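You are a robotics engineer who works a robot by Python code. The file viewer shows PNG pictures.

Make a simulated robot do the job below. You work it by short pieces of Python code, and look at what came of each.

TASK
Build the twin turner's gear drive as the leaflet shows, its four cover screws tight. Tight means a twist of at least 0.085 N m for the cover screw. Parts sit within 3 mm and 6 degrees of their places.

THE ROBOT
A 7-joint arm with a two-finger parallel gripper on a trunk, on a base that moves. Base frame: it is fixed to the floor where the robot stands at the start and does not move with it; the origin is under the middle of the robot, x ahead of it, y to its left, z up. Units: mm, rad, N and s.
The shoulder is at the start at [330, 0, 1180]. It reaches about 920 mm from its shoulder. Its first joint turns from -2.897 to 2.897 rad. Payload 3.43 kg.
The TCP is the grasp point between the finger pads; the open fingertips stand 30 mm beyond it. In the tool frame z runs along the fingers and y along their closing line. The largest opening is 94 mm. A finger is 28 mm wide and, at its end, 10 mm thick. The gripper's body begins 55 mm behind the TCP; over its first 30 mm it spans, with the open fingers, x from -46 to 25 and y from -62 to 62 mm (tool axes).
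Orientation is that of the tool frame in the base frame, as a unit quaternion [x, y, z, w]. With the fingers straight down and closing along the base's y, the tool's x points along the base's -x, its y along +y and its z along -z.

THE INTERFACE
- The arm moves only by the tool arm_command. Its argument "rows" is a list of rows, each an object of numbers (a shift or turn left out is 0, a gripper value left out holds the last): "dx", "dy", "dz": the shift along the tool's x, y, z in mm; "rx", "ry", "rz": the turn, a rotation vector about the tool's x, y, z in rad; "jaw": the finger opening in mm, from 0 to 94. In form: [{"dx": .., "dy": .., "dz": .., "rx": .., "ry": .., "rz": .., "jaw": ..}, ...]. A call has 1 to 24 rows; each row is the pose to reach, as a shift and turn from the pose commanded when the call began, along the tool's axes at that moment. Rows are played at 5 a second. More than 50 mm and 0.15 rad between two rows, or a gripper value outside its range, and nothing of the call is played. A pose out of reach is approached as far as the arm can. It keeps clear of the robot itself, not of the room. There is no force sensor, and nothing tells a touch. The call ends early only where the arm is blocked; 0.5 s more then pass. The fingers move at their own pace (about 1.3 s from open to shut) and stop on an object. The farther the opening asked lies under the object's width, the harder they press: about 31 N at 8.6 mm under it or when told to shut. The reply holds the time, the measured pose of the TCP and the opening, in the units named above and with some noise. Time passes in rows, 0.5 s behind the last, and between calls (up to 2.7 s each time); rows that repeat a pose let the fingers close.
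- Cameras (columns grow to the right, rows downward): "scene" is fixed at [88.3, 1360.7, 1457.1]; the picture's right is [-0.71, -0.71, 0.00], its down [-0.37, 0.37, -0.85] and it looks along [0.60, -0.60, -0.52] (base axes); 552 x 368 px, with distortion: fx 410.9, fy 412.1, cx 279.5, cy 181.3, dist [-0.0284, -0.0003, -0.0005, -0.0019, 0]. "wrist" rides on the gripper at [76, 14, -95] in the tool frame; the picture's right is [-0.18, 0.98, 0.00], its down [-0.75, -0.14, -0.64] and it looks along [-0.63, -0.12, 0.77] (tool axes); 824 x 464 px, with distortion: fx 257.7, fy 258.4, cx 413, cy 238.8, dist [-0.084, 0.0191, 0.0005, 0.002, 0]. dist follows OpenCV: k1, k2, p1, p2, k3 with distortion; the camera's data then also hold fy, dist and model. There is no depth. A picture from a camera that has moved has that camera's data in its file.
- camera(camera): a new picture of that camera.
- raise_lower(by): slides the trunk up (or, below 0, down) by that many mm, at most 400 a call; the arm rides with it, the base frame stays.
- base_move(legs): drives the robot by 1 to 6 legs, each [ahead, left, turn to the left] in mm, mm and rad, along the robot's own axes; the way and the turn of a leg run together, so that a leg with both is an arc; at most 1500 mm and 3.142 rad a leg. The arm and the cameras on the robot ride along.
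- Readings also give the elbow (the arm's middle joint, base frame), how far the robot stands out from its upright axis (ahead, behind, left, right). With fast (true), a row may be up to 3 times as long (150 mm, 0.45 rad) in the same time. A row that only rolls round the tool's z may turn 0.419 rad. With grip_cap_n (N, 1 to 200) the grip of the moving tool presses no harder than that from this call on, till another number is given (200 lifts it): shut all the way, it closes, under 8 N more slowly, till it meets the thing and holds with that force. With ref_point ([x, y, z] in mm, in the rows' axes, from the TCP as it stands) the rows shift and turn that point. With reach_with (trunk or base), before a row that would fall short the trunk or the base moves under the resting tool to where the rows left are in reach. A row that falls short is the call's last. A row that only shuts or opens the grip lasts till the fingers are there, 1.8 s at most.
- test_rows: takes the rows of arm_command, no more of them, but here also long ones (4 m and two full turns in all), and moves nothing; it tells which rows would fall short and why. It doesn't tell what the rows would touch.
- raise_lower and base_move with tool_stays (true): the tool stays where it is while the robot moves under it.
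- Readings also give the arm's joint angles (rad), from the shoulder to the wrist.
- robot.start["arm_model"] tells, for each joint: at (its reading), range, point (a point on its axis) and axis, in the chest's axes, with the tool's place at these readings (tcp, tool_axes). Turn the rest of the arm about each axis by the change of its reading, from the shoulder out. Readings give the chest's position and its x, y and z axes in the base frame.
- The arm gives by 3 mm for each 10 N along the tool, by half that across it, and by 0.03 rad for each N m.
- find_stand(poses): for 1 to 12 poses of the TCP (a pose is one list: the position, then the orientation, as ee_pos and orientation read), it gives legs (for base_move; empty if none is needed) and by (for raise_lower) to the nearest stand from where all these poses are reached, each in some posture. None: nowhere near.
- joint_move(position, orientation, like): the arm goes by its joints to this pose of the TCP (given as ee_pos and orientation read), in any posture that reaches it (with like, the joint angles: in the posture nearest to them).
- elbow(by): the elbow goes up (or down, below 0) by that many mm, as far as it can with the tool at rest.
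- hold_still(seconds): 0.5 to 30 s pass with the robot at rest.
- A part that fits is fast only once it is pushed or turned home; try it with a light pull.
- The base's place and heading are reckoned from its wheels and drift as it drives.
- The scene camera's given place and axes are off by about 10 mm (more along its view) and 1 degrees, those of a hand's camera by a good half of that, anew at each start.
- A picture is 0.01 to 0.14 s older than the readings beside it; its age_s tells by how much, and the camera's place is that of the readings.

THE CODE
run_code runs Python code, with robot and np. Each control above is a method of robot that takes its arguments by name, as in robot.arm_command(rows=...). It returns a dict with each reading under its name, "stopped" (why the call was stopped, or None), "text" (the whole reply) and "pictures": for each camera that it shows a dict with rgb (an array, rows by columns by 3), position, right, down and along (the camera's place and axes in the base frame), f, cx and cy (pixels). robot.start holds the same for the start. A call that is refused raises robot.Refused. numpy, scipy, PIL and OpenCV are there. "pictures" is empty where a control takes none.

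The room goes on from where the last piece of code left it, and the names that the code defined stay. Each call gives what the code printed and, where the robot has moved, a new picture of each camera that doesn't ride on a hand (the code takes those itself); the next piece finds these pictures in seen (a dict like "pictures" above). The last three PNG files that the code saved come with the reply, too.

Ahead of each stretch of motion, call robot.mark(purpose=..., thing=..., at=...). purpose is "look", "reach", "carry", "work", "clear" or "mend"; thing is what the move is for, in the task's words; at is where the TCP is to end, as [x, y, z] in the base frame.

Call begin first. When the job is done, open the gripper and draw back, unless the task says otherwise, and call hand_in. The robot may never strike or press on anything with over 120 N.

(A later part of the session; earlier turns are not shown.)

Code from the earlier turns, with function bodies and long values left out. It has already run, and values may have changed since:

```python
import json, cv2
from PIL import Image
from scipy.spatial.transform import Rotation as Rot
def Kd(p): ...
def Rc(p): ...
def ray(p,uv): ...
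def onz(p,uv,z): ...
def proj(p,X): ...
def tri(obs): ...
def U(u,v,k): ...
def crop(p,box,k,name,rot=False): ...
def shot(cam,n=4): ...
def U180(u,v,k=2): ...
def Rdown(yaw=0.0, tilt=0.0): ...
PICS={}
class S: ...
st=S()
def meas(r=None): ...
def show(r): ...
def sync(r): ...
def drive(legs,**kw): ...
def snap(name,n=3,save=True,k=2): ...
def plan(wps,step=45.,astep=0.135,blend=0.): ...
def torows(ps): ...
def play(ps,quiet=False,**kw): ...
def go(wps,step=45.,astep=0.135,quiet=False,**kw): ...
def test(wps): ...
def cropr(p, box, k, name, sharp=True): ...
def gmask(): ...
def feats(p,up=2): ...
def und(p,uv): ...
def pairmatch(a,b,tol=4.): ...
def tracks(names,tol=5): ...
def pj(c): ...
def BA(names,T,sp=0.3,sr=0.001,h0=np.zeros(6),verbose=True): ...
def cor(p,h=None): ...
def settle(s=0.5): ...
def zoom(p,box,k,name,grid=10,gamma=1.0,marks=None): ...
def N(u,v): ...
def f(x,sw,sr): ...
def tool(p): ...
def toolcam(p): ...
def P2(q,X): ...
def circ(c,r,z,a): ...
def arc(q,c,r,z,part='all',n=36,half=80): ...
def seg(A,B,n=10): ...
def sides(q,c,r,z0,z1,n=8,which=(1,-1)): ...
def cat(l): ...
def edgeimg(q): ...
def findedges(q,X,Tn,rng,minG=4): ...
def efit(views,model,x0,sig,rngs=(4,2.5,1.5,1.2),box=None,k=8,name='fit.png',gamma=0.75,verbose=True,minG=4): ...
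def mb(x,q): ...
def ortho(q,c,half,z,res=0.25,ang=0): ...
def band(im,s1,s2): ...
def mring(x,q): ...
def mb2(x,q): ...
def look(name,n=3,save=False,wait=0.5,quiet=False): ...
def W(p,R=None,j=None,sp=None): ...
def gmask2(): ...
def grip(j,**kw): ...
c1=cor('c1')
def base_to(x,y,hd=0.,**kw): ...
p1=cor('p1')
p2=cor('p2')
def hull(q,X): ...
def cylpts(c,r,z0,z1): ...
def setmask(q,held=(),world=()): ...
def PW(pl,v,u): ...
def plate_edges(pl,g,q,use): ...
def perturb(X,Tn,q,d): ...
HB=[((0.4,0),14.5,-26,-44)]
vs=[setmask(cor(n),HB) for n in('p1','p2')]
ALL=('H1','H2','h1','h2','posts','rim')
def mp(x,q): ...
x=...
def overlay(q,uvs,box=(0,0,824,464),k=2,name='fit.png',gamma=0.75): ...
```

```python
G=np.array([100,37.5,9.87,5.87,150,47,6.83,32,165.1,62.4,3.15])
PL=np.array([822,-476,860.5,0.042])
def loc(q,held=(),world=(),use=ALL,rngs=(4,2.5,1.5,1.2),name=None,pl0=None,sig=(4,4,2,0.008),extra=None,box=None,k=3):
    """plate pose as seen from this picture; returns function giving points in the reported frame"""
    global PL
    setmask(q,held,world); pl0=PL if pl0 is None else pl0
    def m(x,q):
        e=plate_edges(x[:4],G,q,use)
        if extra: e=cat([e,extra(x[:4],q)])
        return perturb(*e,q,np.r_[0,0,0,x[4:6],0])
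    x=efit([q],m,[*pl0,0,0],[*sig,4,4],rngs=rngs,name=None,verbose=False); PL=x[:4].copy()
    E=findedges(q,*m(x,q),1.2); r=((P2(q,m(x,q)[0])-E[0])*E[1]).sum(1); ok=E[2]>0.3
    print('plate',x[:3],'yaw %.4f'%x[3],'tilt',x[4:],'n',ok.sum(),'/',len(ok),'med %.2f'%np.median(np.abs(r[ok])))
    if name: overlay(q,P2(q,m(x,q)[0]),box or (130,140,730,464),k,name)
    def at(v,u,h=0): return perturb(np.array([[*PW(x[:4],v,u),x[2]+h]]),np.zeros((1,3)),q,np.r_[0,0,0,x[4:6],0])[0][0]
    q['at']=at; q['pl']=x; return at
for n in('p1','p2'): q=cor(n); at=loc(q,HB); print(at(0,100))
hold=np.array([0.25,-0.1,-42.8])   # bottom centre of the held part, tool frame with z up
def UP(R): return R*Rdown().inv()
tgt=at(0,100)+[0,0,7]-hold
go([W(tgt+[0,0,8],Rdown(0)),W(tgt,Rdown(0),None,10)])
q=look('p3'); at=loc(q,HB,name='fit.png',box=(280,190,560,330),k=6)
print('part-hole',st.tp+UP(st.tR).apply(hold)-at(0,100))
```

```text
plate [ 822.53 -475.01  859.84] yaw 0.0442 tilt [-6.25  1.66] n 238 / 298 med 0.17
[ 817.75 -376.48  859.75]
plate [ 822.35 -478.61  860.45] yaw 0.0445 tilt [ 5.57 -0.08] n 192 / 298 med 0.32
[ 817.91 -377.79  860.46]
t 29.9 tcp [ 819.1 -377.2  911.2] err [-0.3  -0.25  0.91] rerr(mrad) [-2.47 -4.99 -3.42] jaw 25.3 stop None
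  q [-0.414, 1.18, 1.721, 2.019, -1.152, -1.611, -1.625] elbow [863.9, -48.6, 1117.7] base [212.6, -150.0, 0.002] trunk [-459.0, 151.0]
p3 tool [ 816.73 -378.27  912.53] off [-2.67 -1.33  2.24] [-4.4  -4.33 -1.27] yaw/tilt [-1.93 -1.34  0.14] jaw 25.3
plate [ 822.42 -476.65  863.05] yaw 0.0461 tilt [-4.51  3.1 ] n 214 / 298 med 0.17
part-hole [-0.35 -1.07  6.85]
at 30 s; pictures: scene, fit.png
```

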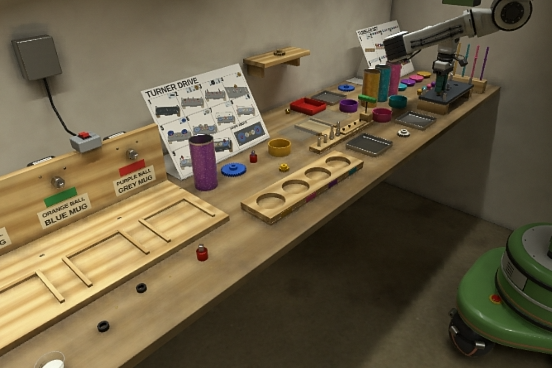

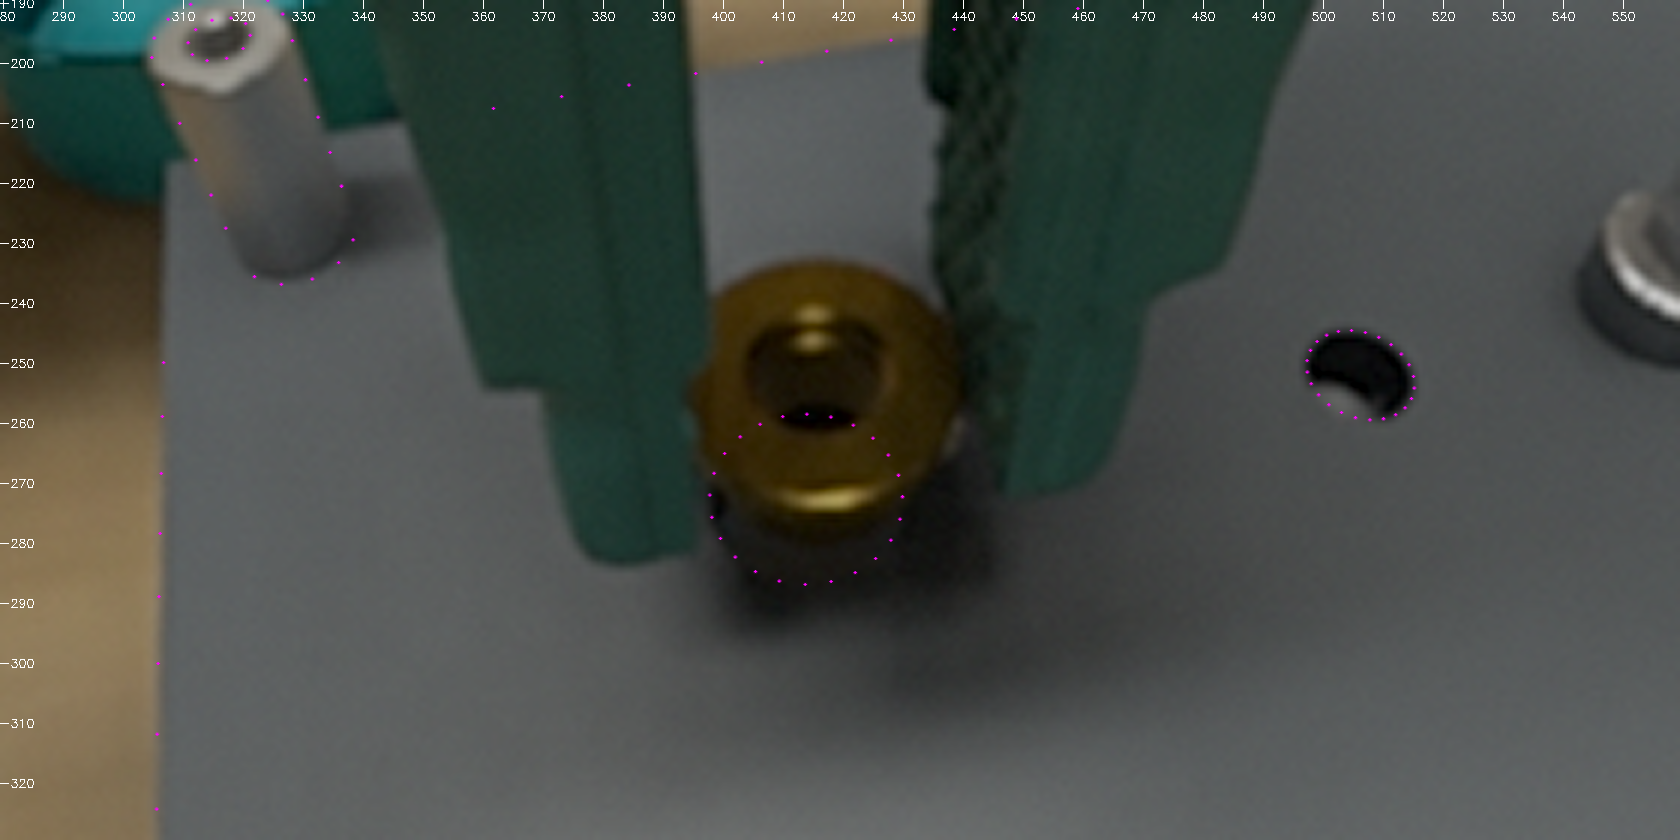

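```python
def coarse(q,X,Tn,span=(6,6,2),stepv=(1,1,2)):
    im=edgeimg(q); gx=np.stack([cv2.Sobel(c,cv2.CV_32F,1,0)/8 for c in im],-1); gy=np.stack([cv2.Sobel(c,cv2.CV_32F,0,1)/8 for c in im],-1)
    uv=P2(q,X); t=P2(q,X+.05*Tn)-uv; t/=np.linalg.norm(t,axis=1)[:,None]+1e-12; best=(-1,None)
    ax=[np.arange(-s,s+1e-6,d) for s,d in zip(span,stepv)]; D=np.stack(np.meshgrid(*ax,indexing='ij'),-1).reshape(-1,3)
    u=P2(q,X[None]+D[:,None]).round().astype(int); ok=(u[...,0]>=0)&(u[...,0]<824)&(u[...,1]>=0)&(u[...,1]<464); u0=np.clip(u[...,0],0,823);u1=np.clip(u[...,1],0,463)
    if 'mask' in q: ok&=q['mask'][u1,u0]>0
    g=np.linalg.norm(gx[u1,u0]*t[None,:,1,None]-gy[u1,u0]*t[None,:,0,None],axis=-1); sc=(np.minimum(g,15)*ok).sum(1)
    return D[sc.argmax()]
_loc=loc
def loc(q,held=(),world=(),use=ALL,span=(6,6,2),**kw):
    setmask(q,held,world); d=coarse(q,*plate_edges(PL,G,q,use),span=span); pl0=PL+np.r_[d,0]
    return _loc(q,held,world,use,rngs=(3,2,1.5,1.2),pl0=pl0,**kw)
for n in('p1','p2','p3'): q=cor(n); at=loc(q,HB); print(at(0,100))
e=st.tp+UP(st.tR).apply(hold)-at(0,100); print(e)
robot.mark(purpose='work',thing='bush',at=[818,-377,891])
p0=st.p.copy()
go([(p0-[e[0],e[1],3],None,None,2),(p0-e+[0,0,-3],None,None,2.5),(p0-e+[0,0,-15],None,None,4)])
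q=look('p4'); at=loc(q,HB,name='fit.png',box=(280,170,560,310),k=6)
print('part-hole',st.tp+UP(st.tR).apply(hold)-at(0,100))
```

```text
plate [ 822.54 -475.01  859.83] yaw 0.0441 tilt [-6.28  1.69] n 239 / 298 med 0.17
[ 817.76 -376.49  859.74]
plate [ 822.26 -476.93  860.72] yaw 0.0445 tilt [-4.84 -0.33] n 264 / 298 med 0.20
[ 817.87 -377.83  860.74]
plate [ 822.43 -476.65  863.07] yaw 0.0461 tilt [-4.48  3.18] n 214 / 298 med 0.17
[ 817.38 -377.38  862.9 ]
[-0.34 -1.08  6.83]
t 32.3 tcp [ 818.  -375.5  892.3] err [-1.74  0.37  3.84] rerr(mrad) [-2.47 -4.99 -3.42] jaw 25.3 stop None
  q [-0.424, 1.154, 1.754, 1.998, -1.115, -1.588, -1.607] elbow [864.1, -46.0, 1110.7] base [212.6, -150.0, 0.002] trunk [-459.0, 151.0]
p4 tool [ 816.35 -375.46  891.94] off [-3.39  0.41  3.48] [-3.87 -5.9  -3.11] yaw/tilt [-1.4  -2.91 -1.69] jaw 25.3
plate [ 821.73 -475.03  860.84] yaw 0.0443 tilt [-5.02  0.2 ] n 203 / 298 med 0.17
part-hole [ -0.56   0.12 -11.77]
at 33 s; pictures: scene, fit.png
```

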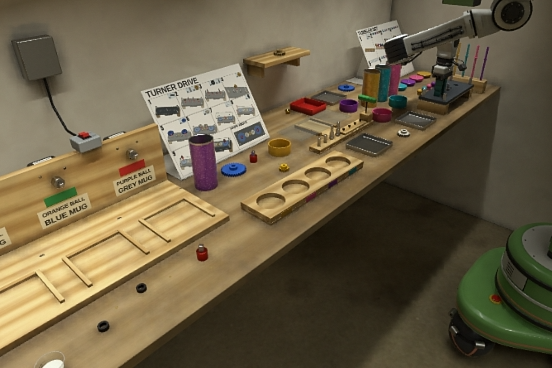

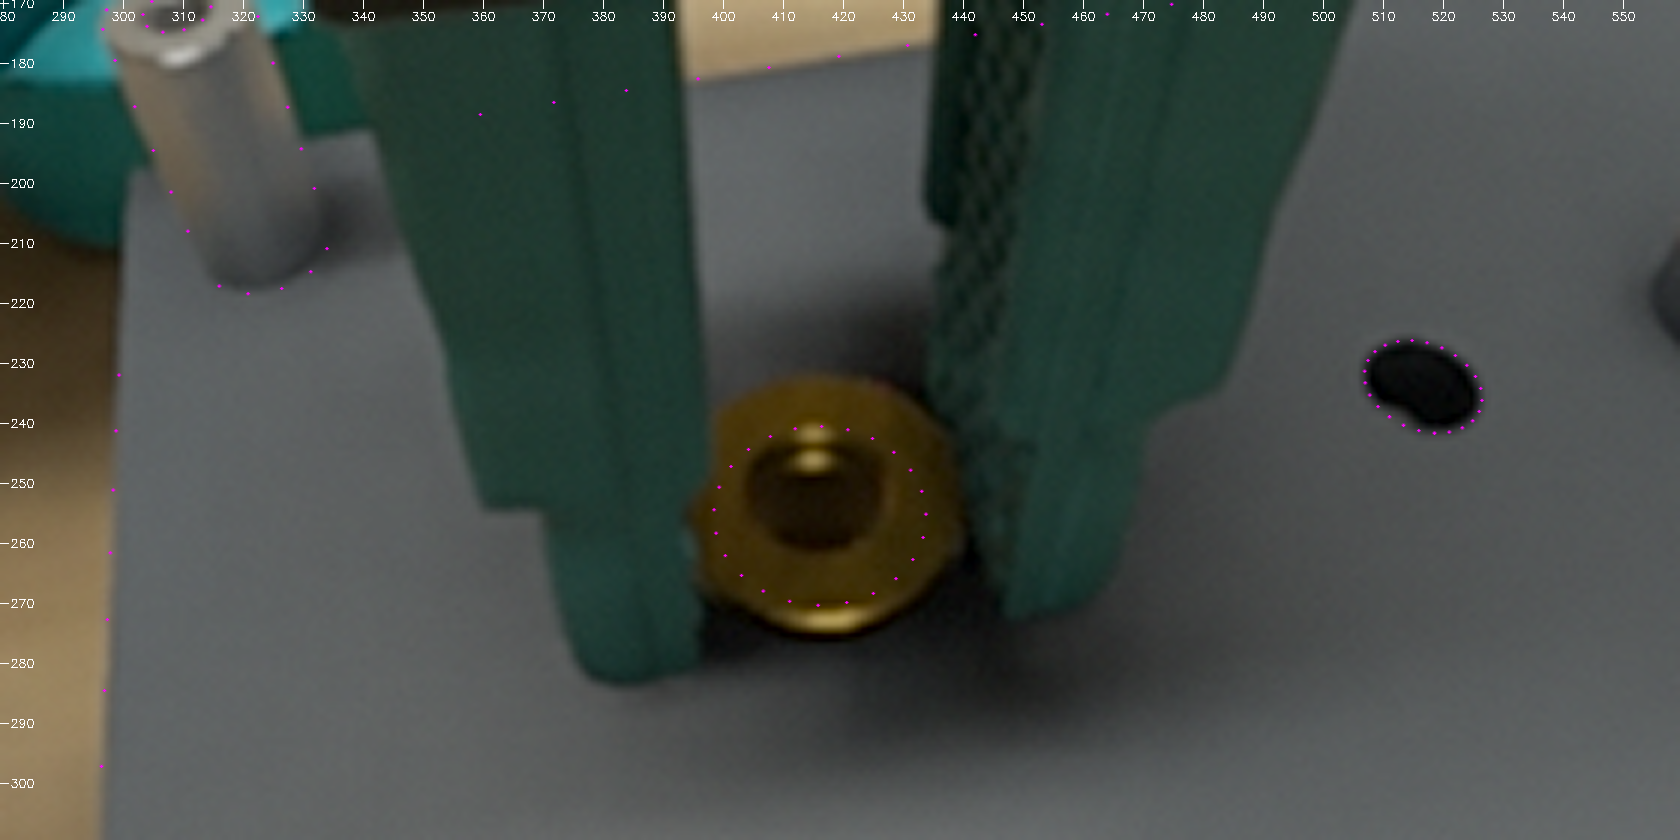

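```python
go([(st.p+[0,0,-4],None,None,2)],quiet=True)
q=look('p5'); at=loc(q,HB); print('part-hole',st.tp+UP(st.tR).apply(hold)-at(0,100))
robot.mark(purpose='clear',thing='bush',at=[830,-300,960])
go([(st.p+[0,0,7],None,None,7),(st.p+[0,0,7],None,36),(st.p+[0,0,30],None,36,25),(st.p+[10,40,75],None,30)])
q=look('p6',save=True); at=loc(q,use=('H2','h1','h2','posts','rim'))
c=at(0,100); x=efit([q],mb,[c[0],c[1],c[2]+4,13,3.5],[0.1,0.1,2,0.1,0.3],box=(40,35),k=12); print('top above plate',x[2]-c[2])
```

```text
p5 tool [ 815.53 -377.11  891.65] off [-4.21 -1.24  7.19] [-0.46  1.22  1.19] yaw/tilt [2.01 4.22 2.61] jaw 25.3
plate [ 820.83 -476.61  861.36] yaw 0.0435 tilt [-4.82  1.71] n 197 / 298 med 0.20
part-hole [ -0.67   0.16 -12.46]
t 36.0 tcp [ 828.7 -337.1  960. ] err [-1.04 -1.23  0.54] rerr(mrad) [-0.47 -0.99 -1.42] jaw 30.5 stop None
  q [-0.525, 1.26, 1.66, 2.112, -1.262, -1.658, -1.588] elbow [860.8, -8.7, 1148.5] base [212.6, -150.1, 0.002] trunk [-459.0, 151.0]
p6 tool [ 826.56 -337.23  959.19] off [-3.19 -1.36 -0.27] [-1.15  0.89  0.47] yaw/tilt [1.33 3.89 1.88] jaw 30.5
plate [ 822.   -476.24  860.67] yaw 0.0440 tilt [-5.99  3.22] n 220 / 274 med 0.20
fit [ 816.84 -377.69  865.82   12.86    3.12] sd [0.09 0.08 0.31 0.06 0.27] med px 0.37 n 36 / 36
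top above plate 5.027446803934026
at 36 s; pictures: scene, p6.png, fit.png
```

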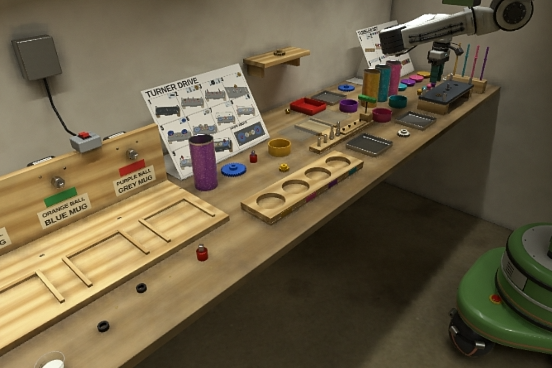

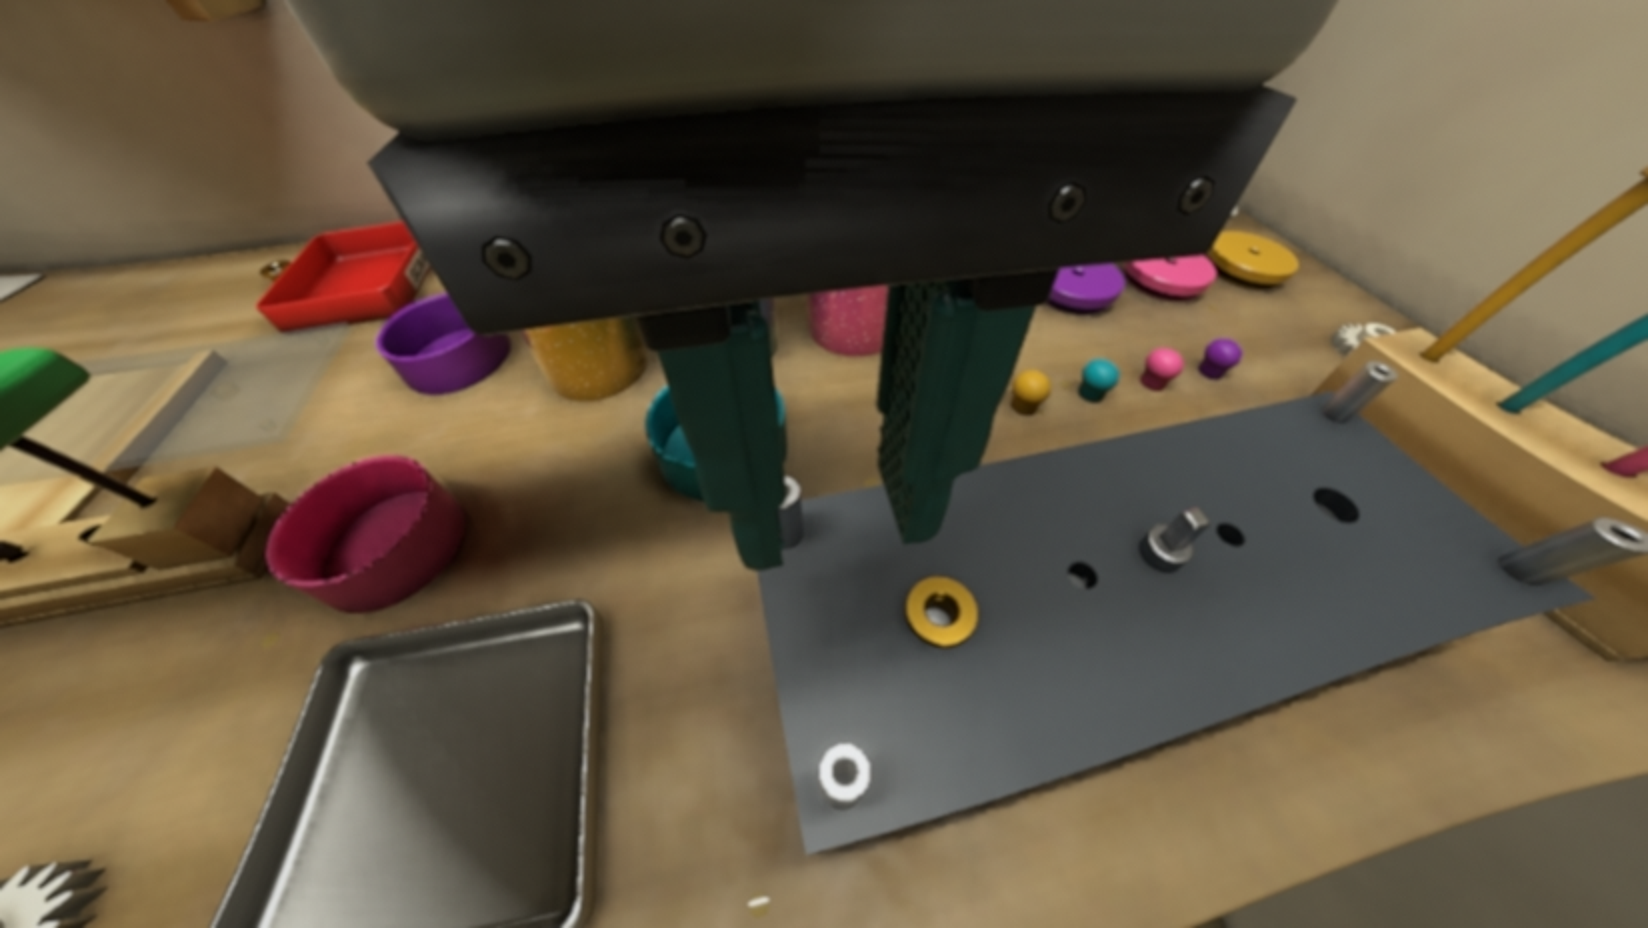

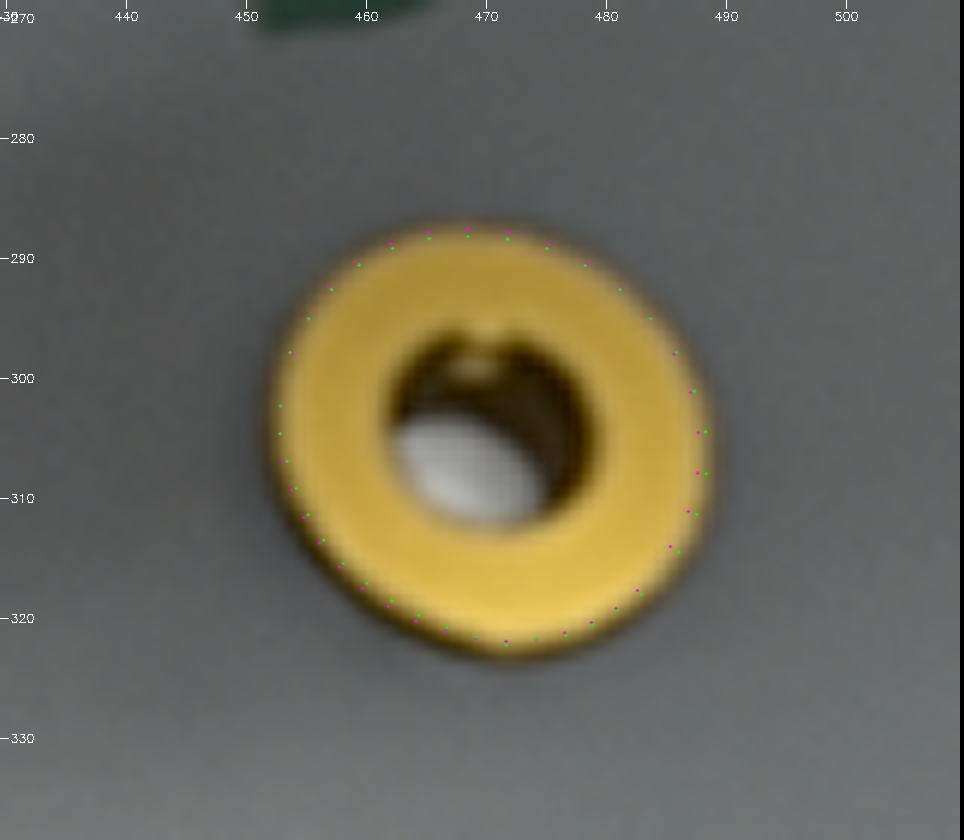

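```python
c2=cor('c2')
for n,a,b in[('pin1',(1165,482),(546,610)),('pin2',(1211,470),(613,596)),('sh1',(1275,437),(668,558))]: print(n,tri([(c1,U180(*a)),(c2,U180(*b))]))
robot.mark(purpose='reach',thing='pin',at=[935,250,860])
test([([860,-100,990],Rdown(0.04)),([890,150,975],Rdown(0.04)),([935,290,860],Rdown(0.04))])
go([([850,-150,985],Rdown(0.04),26),([865,50,985],Rdown(0.04)),([905,175,945],Rdown(0.04))]); q=look('r1',save=True)
```

```text
pin1 (array([934.61, 308.13, 841.99]), [1.2, 1.2])
pin2 (array([936.06, 269.43, 843.63]), [1.3, 1.3])
sh1 (array([938.76, 231.62, 869.4 ]), [0.1, 0.1])
every row is in reach
t 39.7 tcp [902.5 175.2 945.4] err [-2.5  0.2  0.4] rerr(mrad) [-4.   -0.08 -0.01] jaw 26.4 stop None
  q [-1.564, 1.429, 1.716, 1.574, -1.433, -1.428, -0.068] elbow [581.0, 215.6, 1202.7] base [212.6, -150.0, 0.002] trunk [-459.0, 151.0]
r1 tool [902.91 174.45 945.15] off [-2.09 -0.55  0.15] [-4.38 -1.28 -1.13] yaw/tilt [-4.41 -1.19 38.87] jaw 26.4
at 40 s; pictures: scene, r1.png
```

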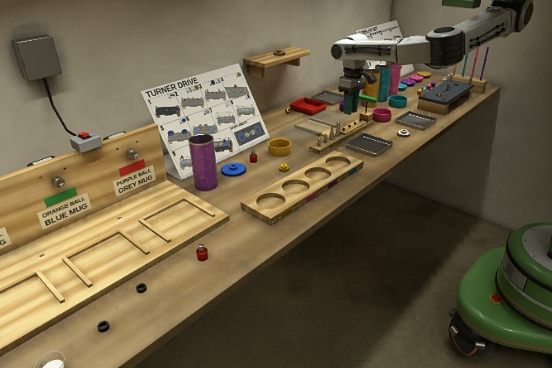

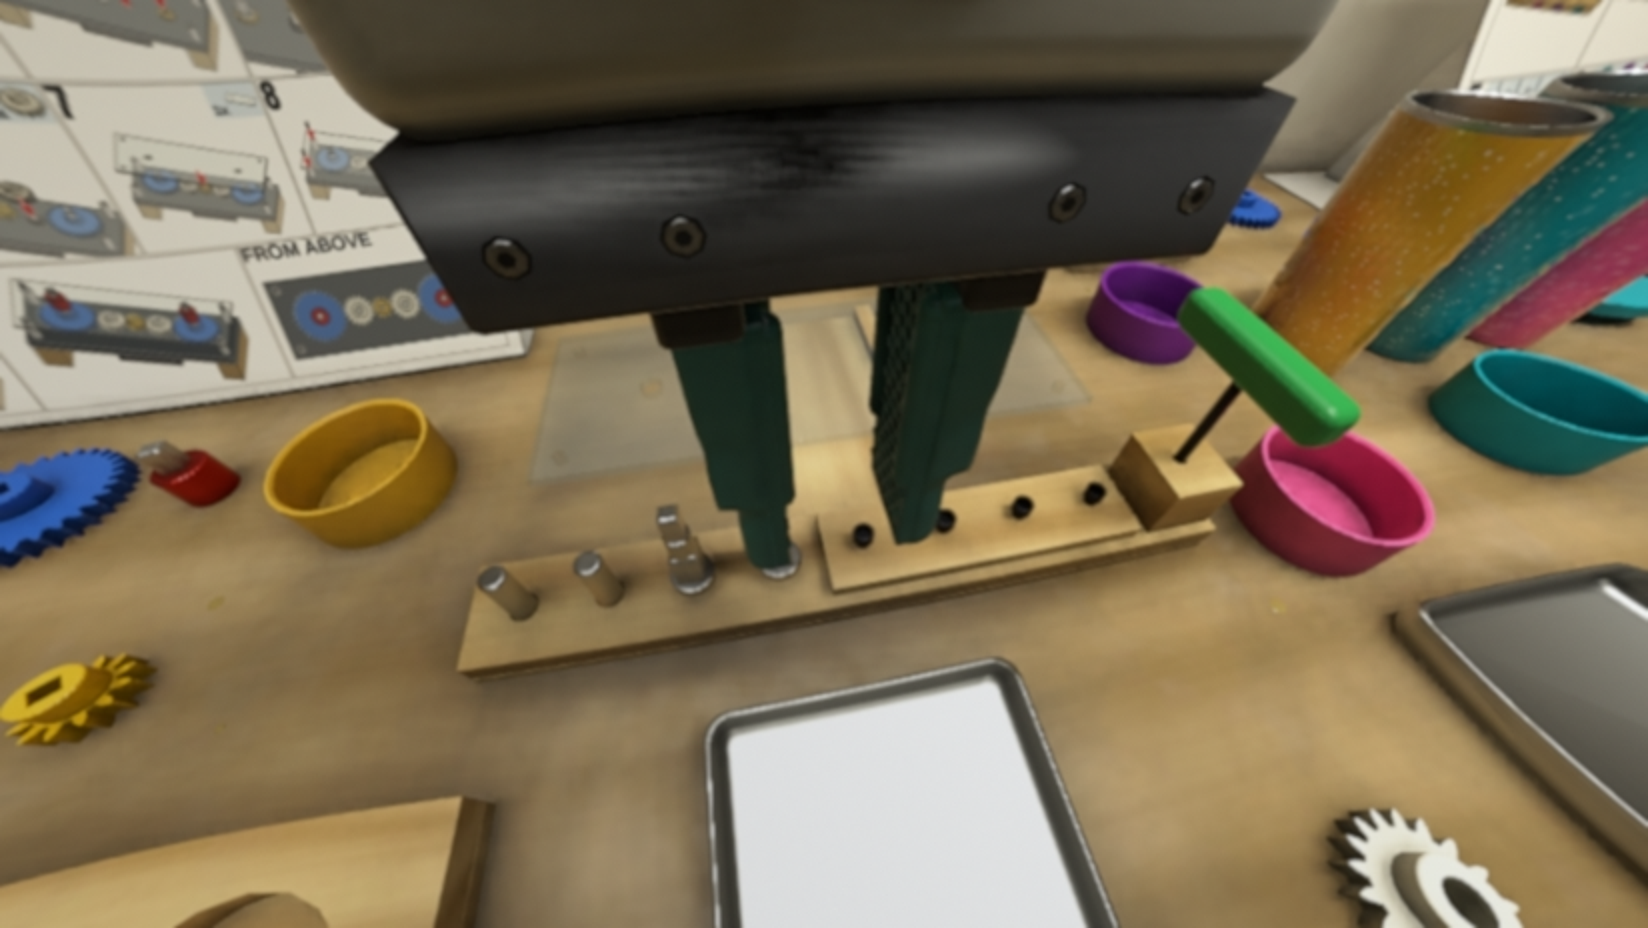

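```python
r1=cor('r1')
for n,a,b in[('pin1',(493,578),(546,610)),('pin2',(588,564),(613,596)),('sh1',(667,513),(668,558))]: print(n,tri([(r1,U180(*a)),(c2,U180(*b))]))
t=toolcam('v7')
for uv in[(382,283.8),(363,284.5),(354,257),(343,256),(381.5,250),(378.5,255),(312,175)]:
    o,v=ray(t,N(*uv)); print(uv,o+v*(-14-o[0])/v[0])
go([W([933,305,900],Rdown(0.04),26)]); q=look('r2',save=True)
```

```text
pin1 (array([923.21, 296.83, 864.04]), [1.0, 1.0])
pin2 (array([923.08, 260.56, 867.31]), [0.7, 0.7])
sh1 (array([929.96, 227.89, 884.54]), [0.2, 0.2])
(382, 283.8) [-14.    20.59 -29.63]
(363, 284.5) [-14.    29.92 -27.05]
(354, 257) [-14.    30.02  -1.75]
(343, 256) [-14.    34.25   0.21]
(381.5, 250) [-14.    18.13   0.26]
(378.5, 255) [-14.    19.74  -3.11]
(312, 175) [-14.    34.6   42.96]
t 41.4 tcp [933.1 305.5 901.5] err [-1.99 -0.05  1.65] rerr(mrad) [-2.38 -1.24 -1.14] jaw 26.4 stop None
  q [-1.422, 1.344, 1.667, 0.977, -1.431, -1.367, 0.382] elbow [630.2, 201.4, 1180.2] base [212.6, -150.0, 0.002] trunk [-459.0, 151.0]
r2 tool [930.71 304.74 900.17] off [-4.38 -0.82  0.31] [ 0.29 -1.48 -1.9 ] yaw/tilt [ 4.67 -0.3  39.24] jaw 26.4
at 42 s; pictures: scene, r2.png
```

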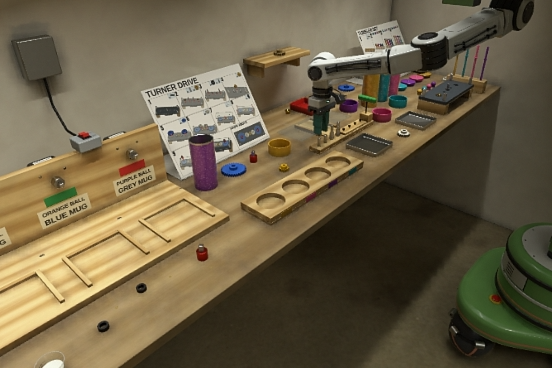

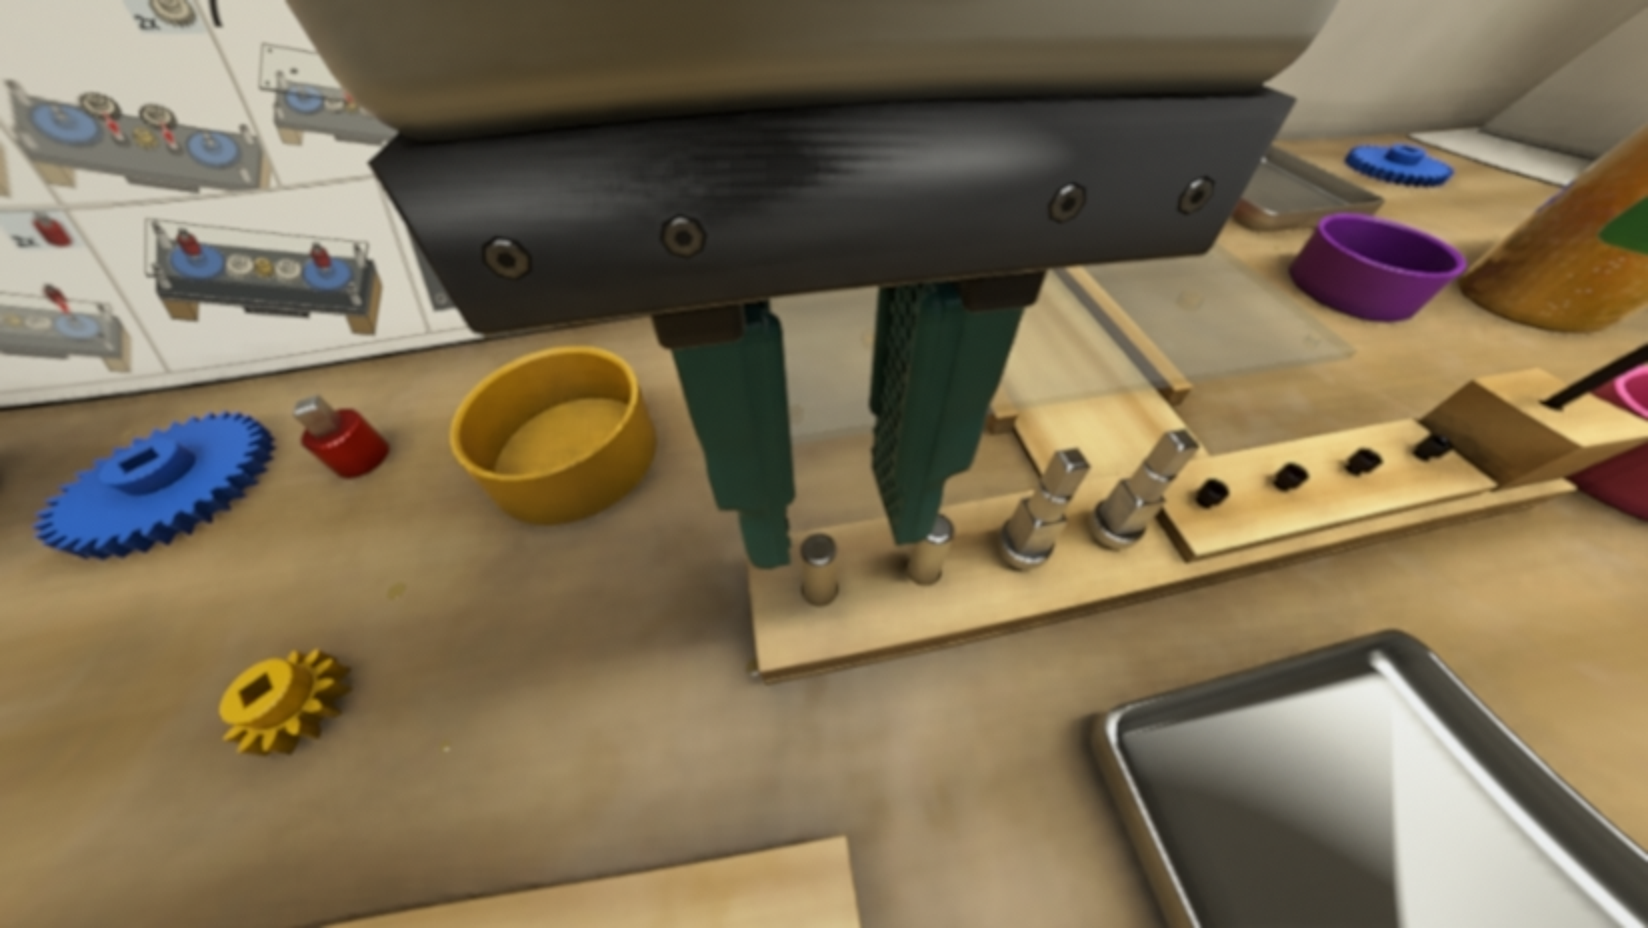

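```python
r2=cor('r2')
for n,a,b in[('pin1',(493,578),(819,546)),('pin2',(588,564),(938,528)),('sh1',(667,513),(1070,459)),('scr1',(864,534),(1216,489)),('scr3',(1023,505),(1368,457)),('scr4',(1096,491),(1438,443)),('rackc',(458,671),(759,671)),('rack2',(833,587),(1196,557)),('key',(1181,459),(1548,405)),('pinion',(45,690),(256,689))]: print(n,tri([(r1,U180(*a)),(r2,U180(*b))]))
zoom('r2',(390,200,620,315),7,'a.png',gamma=0.8)
def mpin(x,q): return cat([arc(q,x[:2],x[3],x[2],'far',half=90,n=24),sides(q,x[:2],x[3],x[4]+3,x[2]-2),arc(q,x[:2],x[3],x[4],'near',n=20,half=70)])
X,_=tri([(r1,U180(493,578)),(r2,U180(819,546))])
xp=efit([r1,r2],mpin,[*X[:2],X[2]-1,6,812],[2,2,2,1,3],box=(30,30),k=12)
```

```text
pin1 (array([934.78, 308.41, 844.95]), [0.3, 0.3])
pin2 (array([935.27, 269.11, 845.81]), [0.7, 0.7])
sh1 (array([938.03, 230.94, 871.26]), [0.9, 0.9])
scr1 (array([940.13, 152.44, 834.22]), [0.5, 0.5])
scr3 (array([943.26,  75.29, 835.19]), [0.5, 0.5])
scr4 (array([945.15,  35.97, 835.1 ]), [0.7, 0.7])
rackc (array([908.7 , 332.63, 814.4 ]), [0.9, 0.9])
rack2 (array([919.88, 169.57, 825.03]), [1.7, 1.7])
key (array([947.72,  -5.37, 849.08]), [0.6, 0.6])
pinion (array([923.24, 504.43, 815.66]), [1.0, 1.0])
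fit [935.25 309.02 844.93   5.92 809.26] sd [0.13 0.1  0.29 0.07 0.42] med px 0.15 n 49 / 76
at 42 s; pictures: a.png, fit.png
```

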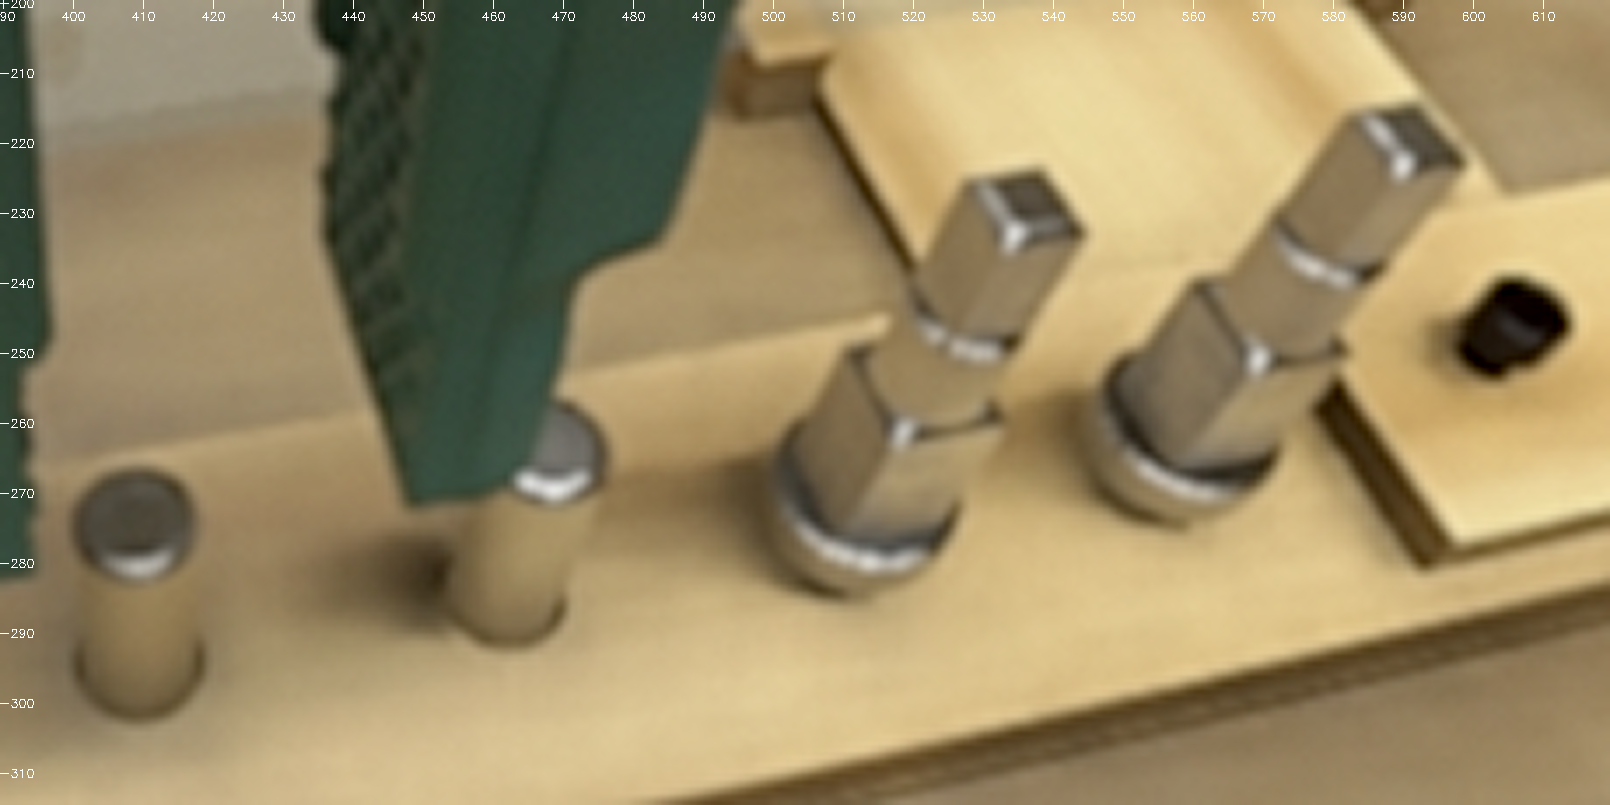

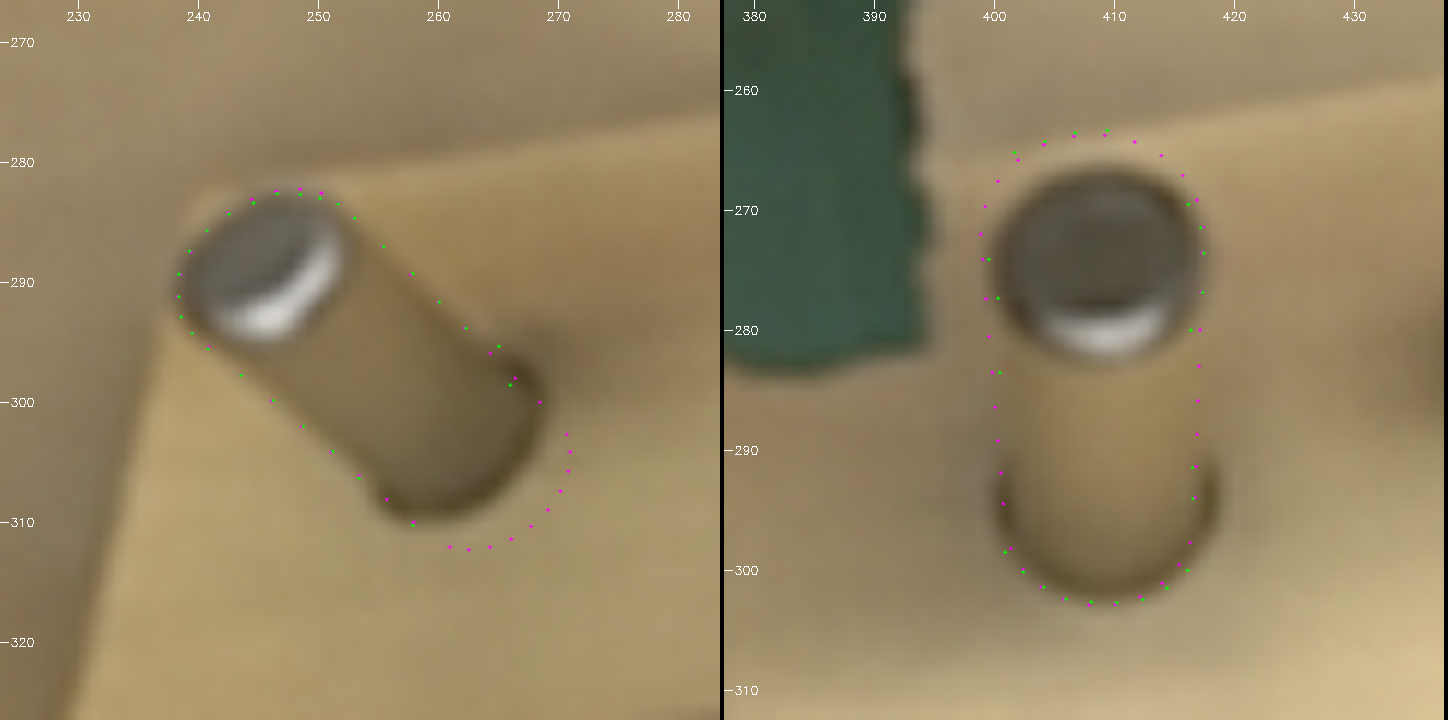

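```python
xp=efit([r1,r2],mpin,[933.6,308.5,843,5.6,814],[2,2,2,1,3],rngs=(2,1.5,1.2),box=(30,30),k=12,name='a.png')
go([W([xp[0],xp[1],880],Rdown(0.04),24,20),W([xp[0],xp[1],858],Rdown(0.04),24,15)],quiet=True)
grip(0); q=look('r3',wait=0)
robot.mark(purpose='carry',thing='pin',at=[820,-438,905])
go([(st.p+[0,0,20],None,None,10),(st.p+[0,0,65],None,None,30),([880,150,960],Rdown(0.04))],quiet=True); q=look('r4',save=True)
zoom('r4',(370,200,470,310),9,'b.png',gamma=0.8);
```

```text
fit [935.05 308.68 841.95   5.89 815.31] sd [0.11 0.08 0.31 0.06 0.3 ] med px 0.11 n 55 / 76
t 44.1 tcp [938.3 311.2 859.5] err [-1.13  1.71  1.81] rerr(mrad) [ 6.25  0.65 -1.91] jaw 10.5 stop None
  q [-1.372, 1.29, 1.695, 0.859, -1.426, -1.297, 0.436] elbow [645.5, 190.7, 1157.7] base [212.6, -150.0, 0.002] trunk [-459.0, 151.0]
r3 tool [937.73 310.25 857.12] off [-1.7   0.76 -0.57] [ 4.31  0.32 -1.66] yaw/tilt [ 4.05  1.72 40.24] jaw 10.5
r4 tool [876.91 148.47 959.22] off [-3.09 -1.53 -0.78] [-3.81 -2.26 -0.28] yaw/tilt [-3.86 -2.19 39.72] jaw 10.5
at 47 s; pictures: scene, a.png, r4.png, b.png
```

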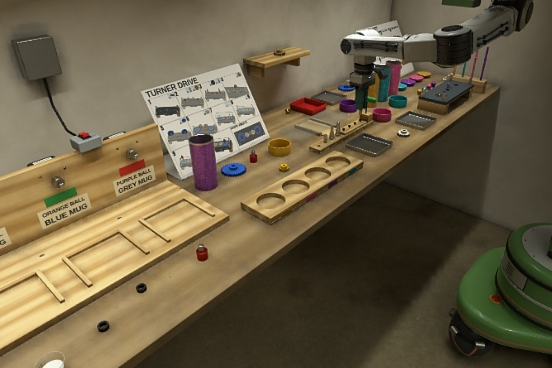

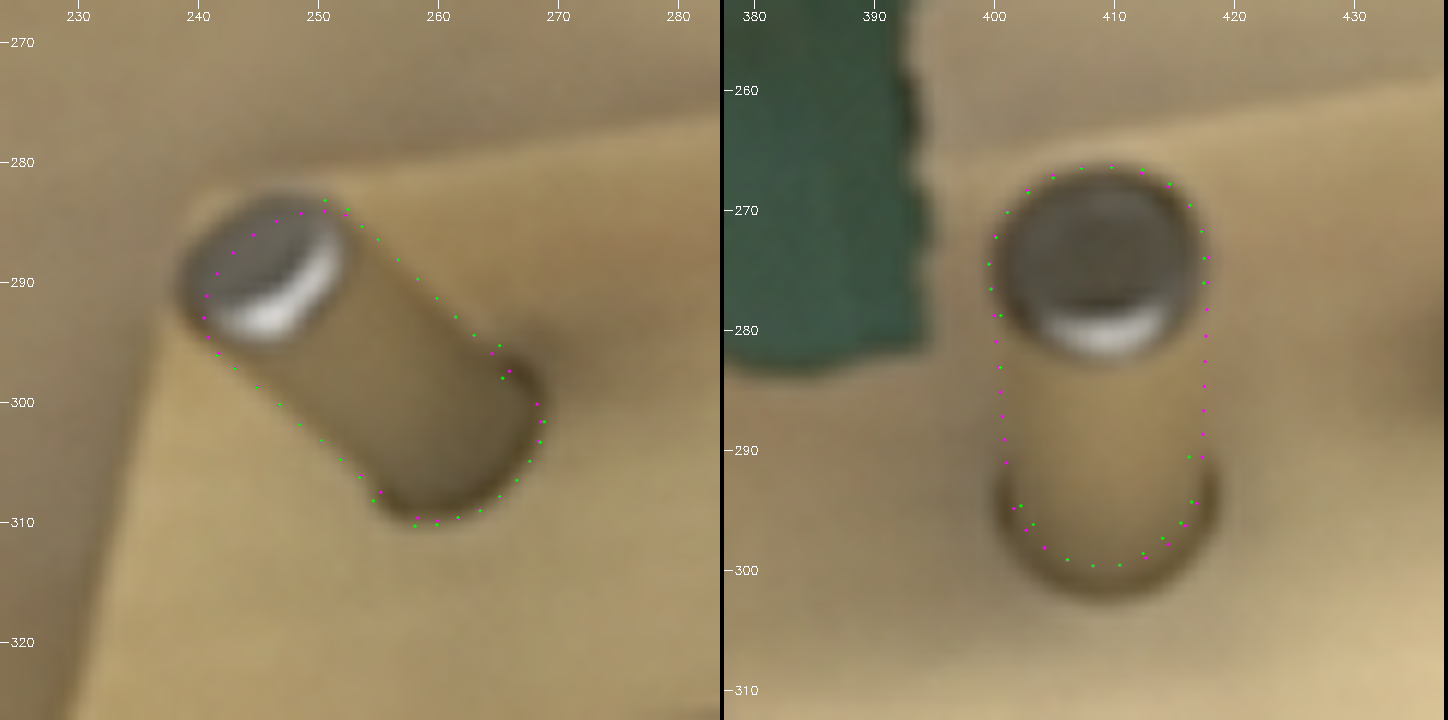

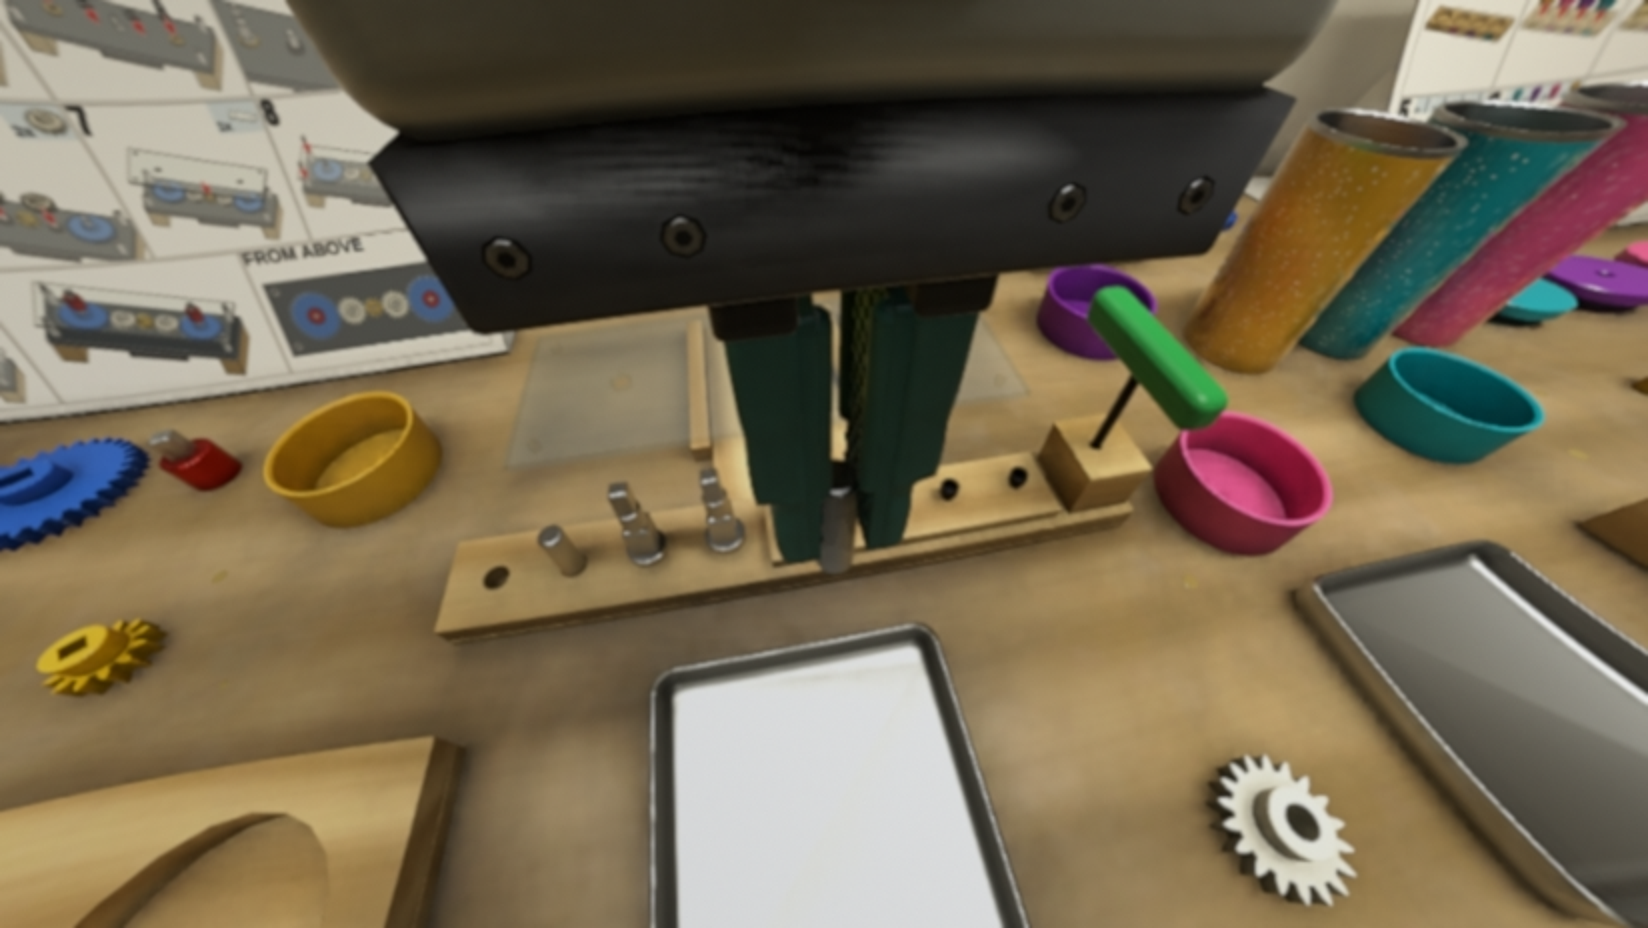

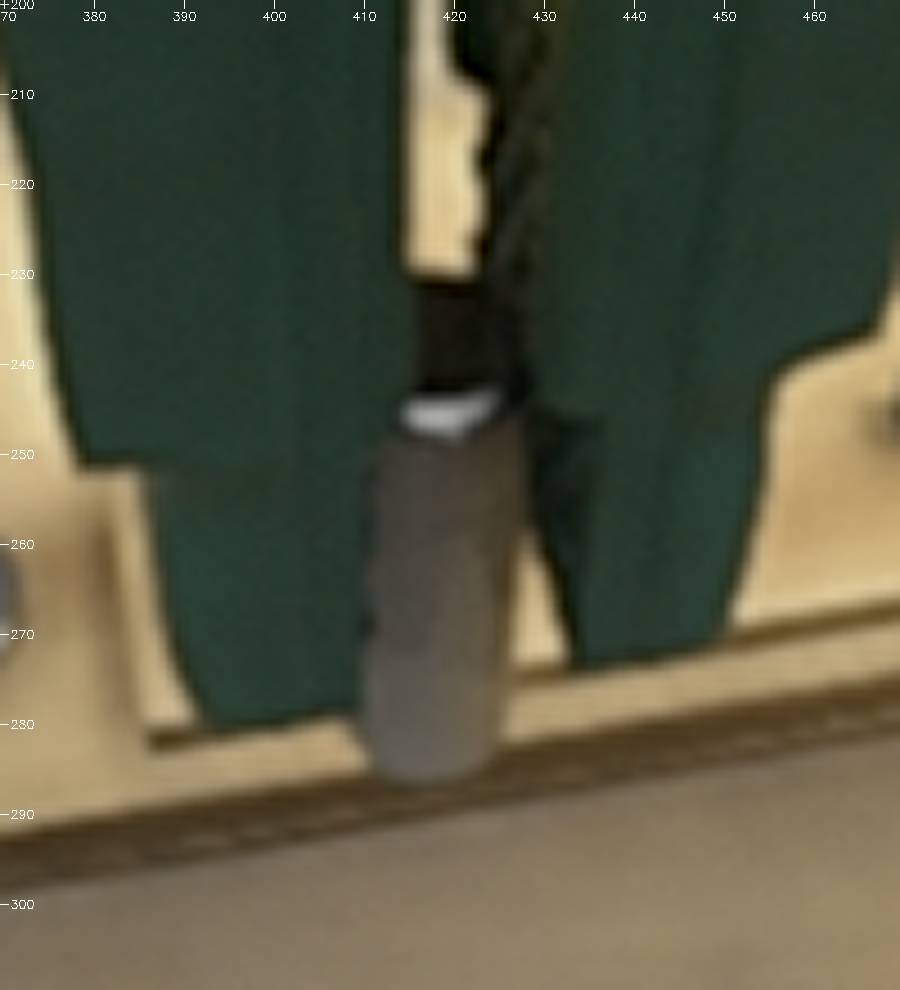

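```python
r3=cor('r3');r4=cor('r4')
for n,l in {'cNL':[(r1,(458,671)),(r2,(759,671)),(r4,(436,632))],'cFL':[(r1,(479,566)),(r4,(459,543))],'cNR':[(r1,(1214,524)),(r2,(1580,480)),(r4,(1133,506))],'sNL':[(r1,(833,587)),(r2,(1196,557))],'sFL':[(r1,(818,515)),(c2,(782,562))],'sNR':[(r1,(1141,529)),(r2,(1493,484))],'sFR':[(r1,(1103,466)),(r2,(1409,421))],'kNL':[(r1,(1179,499)),(r2,(1583,446)),(r4,(1092,480))],'kFL':[(r1,(1131,432)),(r2,(1475,377)),(r4,(1055,420))],'kNR':[(r1,(1243,484)),(r4,(1151,468))]}.items():
    print(n,tri([(p,U180(*uv)) for p,uv in l]))
Image.fromarray(PICS['r3']['rgb']).rotate(180).resize((1648,928),Image.BICUBIC).save('a.png')
```

```text
cNL (array([908.99, 332.62, 814.03]), [0.7, 1.1, 0.4])
cFL (array([975.54, 353.23, 789.09]), [0.1, 0.1])
cNR (array([924.13, -26.49, 822.35]), [0.7, 0.2, 0.5])
sNL (array([919.88, 169.57, 825.03]), [1.7, 1.7])
sFL (array([918.23, 173.67, 886.47]), [3.0, 3.0])
sNR (array([926.87,  16.34, 825.05]), [0.3, 0.3])
sFR (array([966.95,  14.76, 822.83]), [0.9, 0.9])
kNL (array([926.3 ,   9.56, 849.76]), [0.6, 0.4, 0.4])
kFL (array([965.69,  12.18, 851.55]), [1.0, 0.7, 0.6])
kNR (array([927.77, -24.24, 851.77]), [0.5, 0.5])
at 47 s; pictures: a.png
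```

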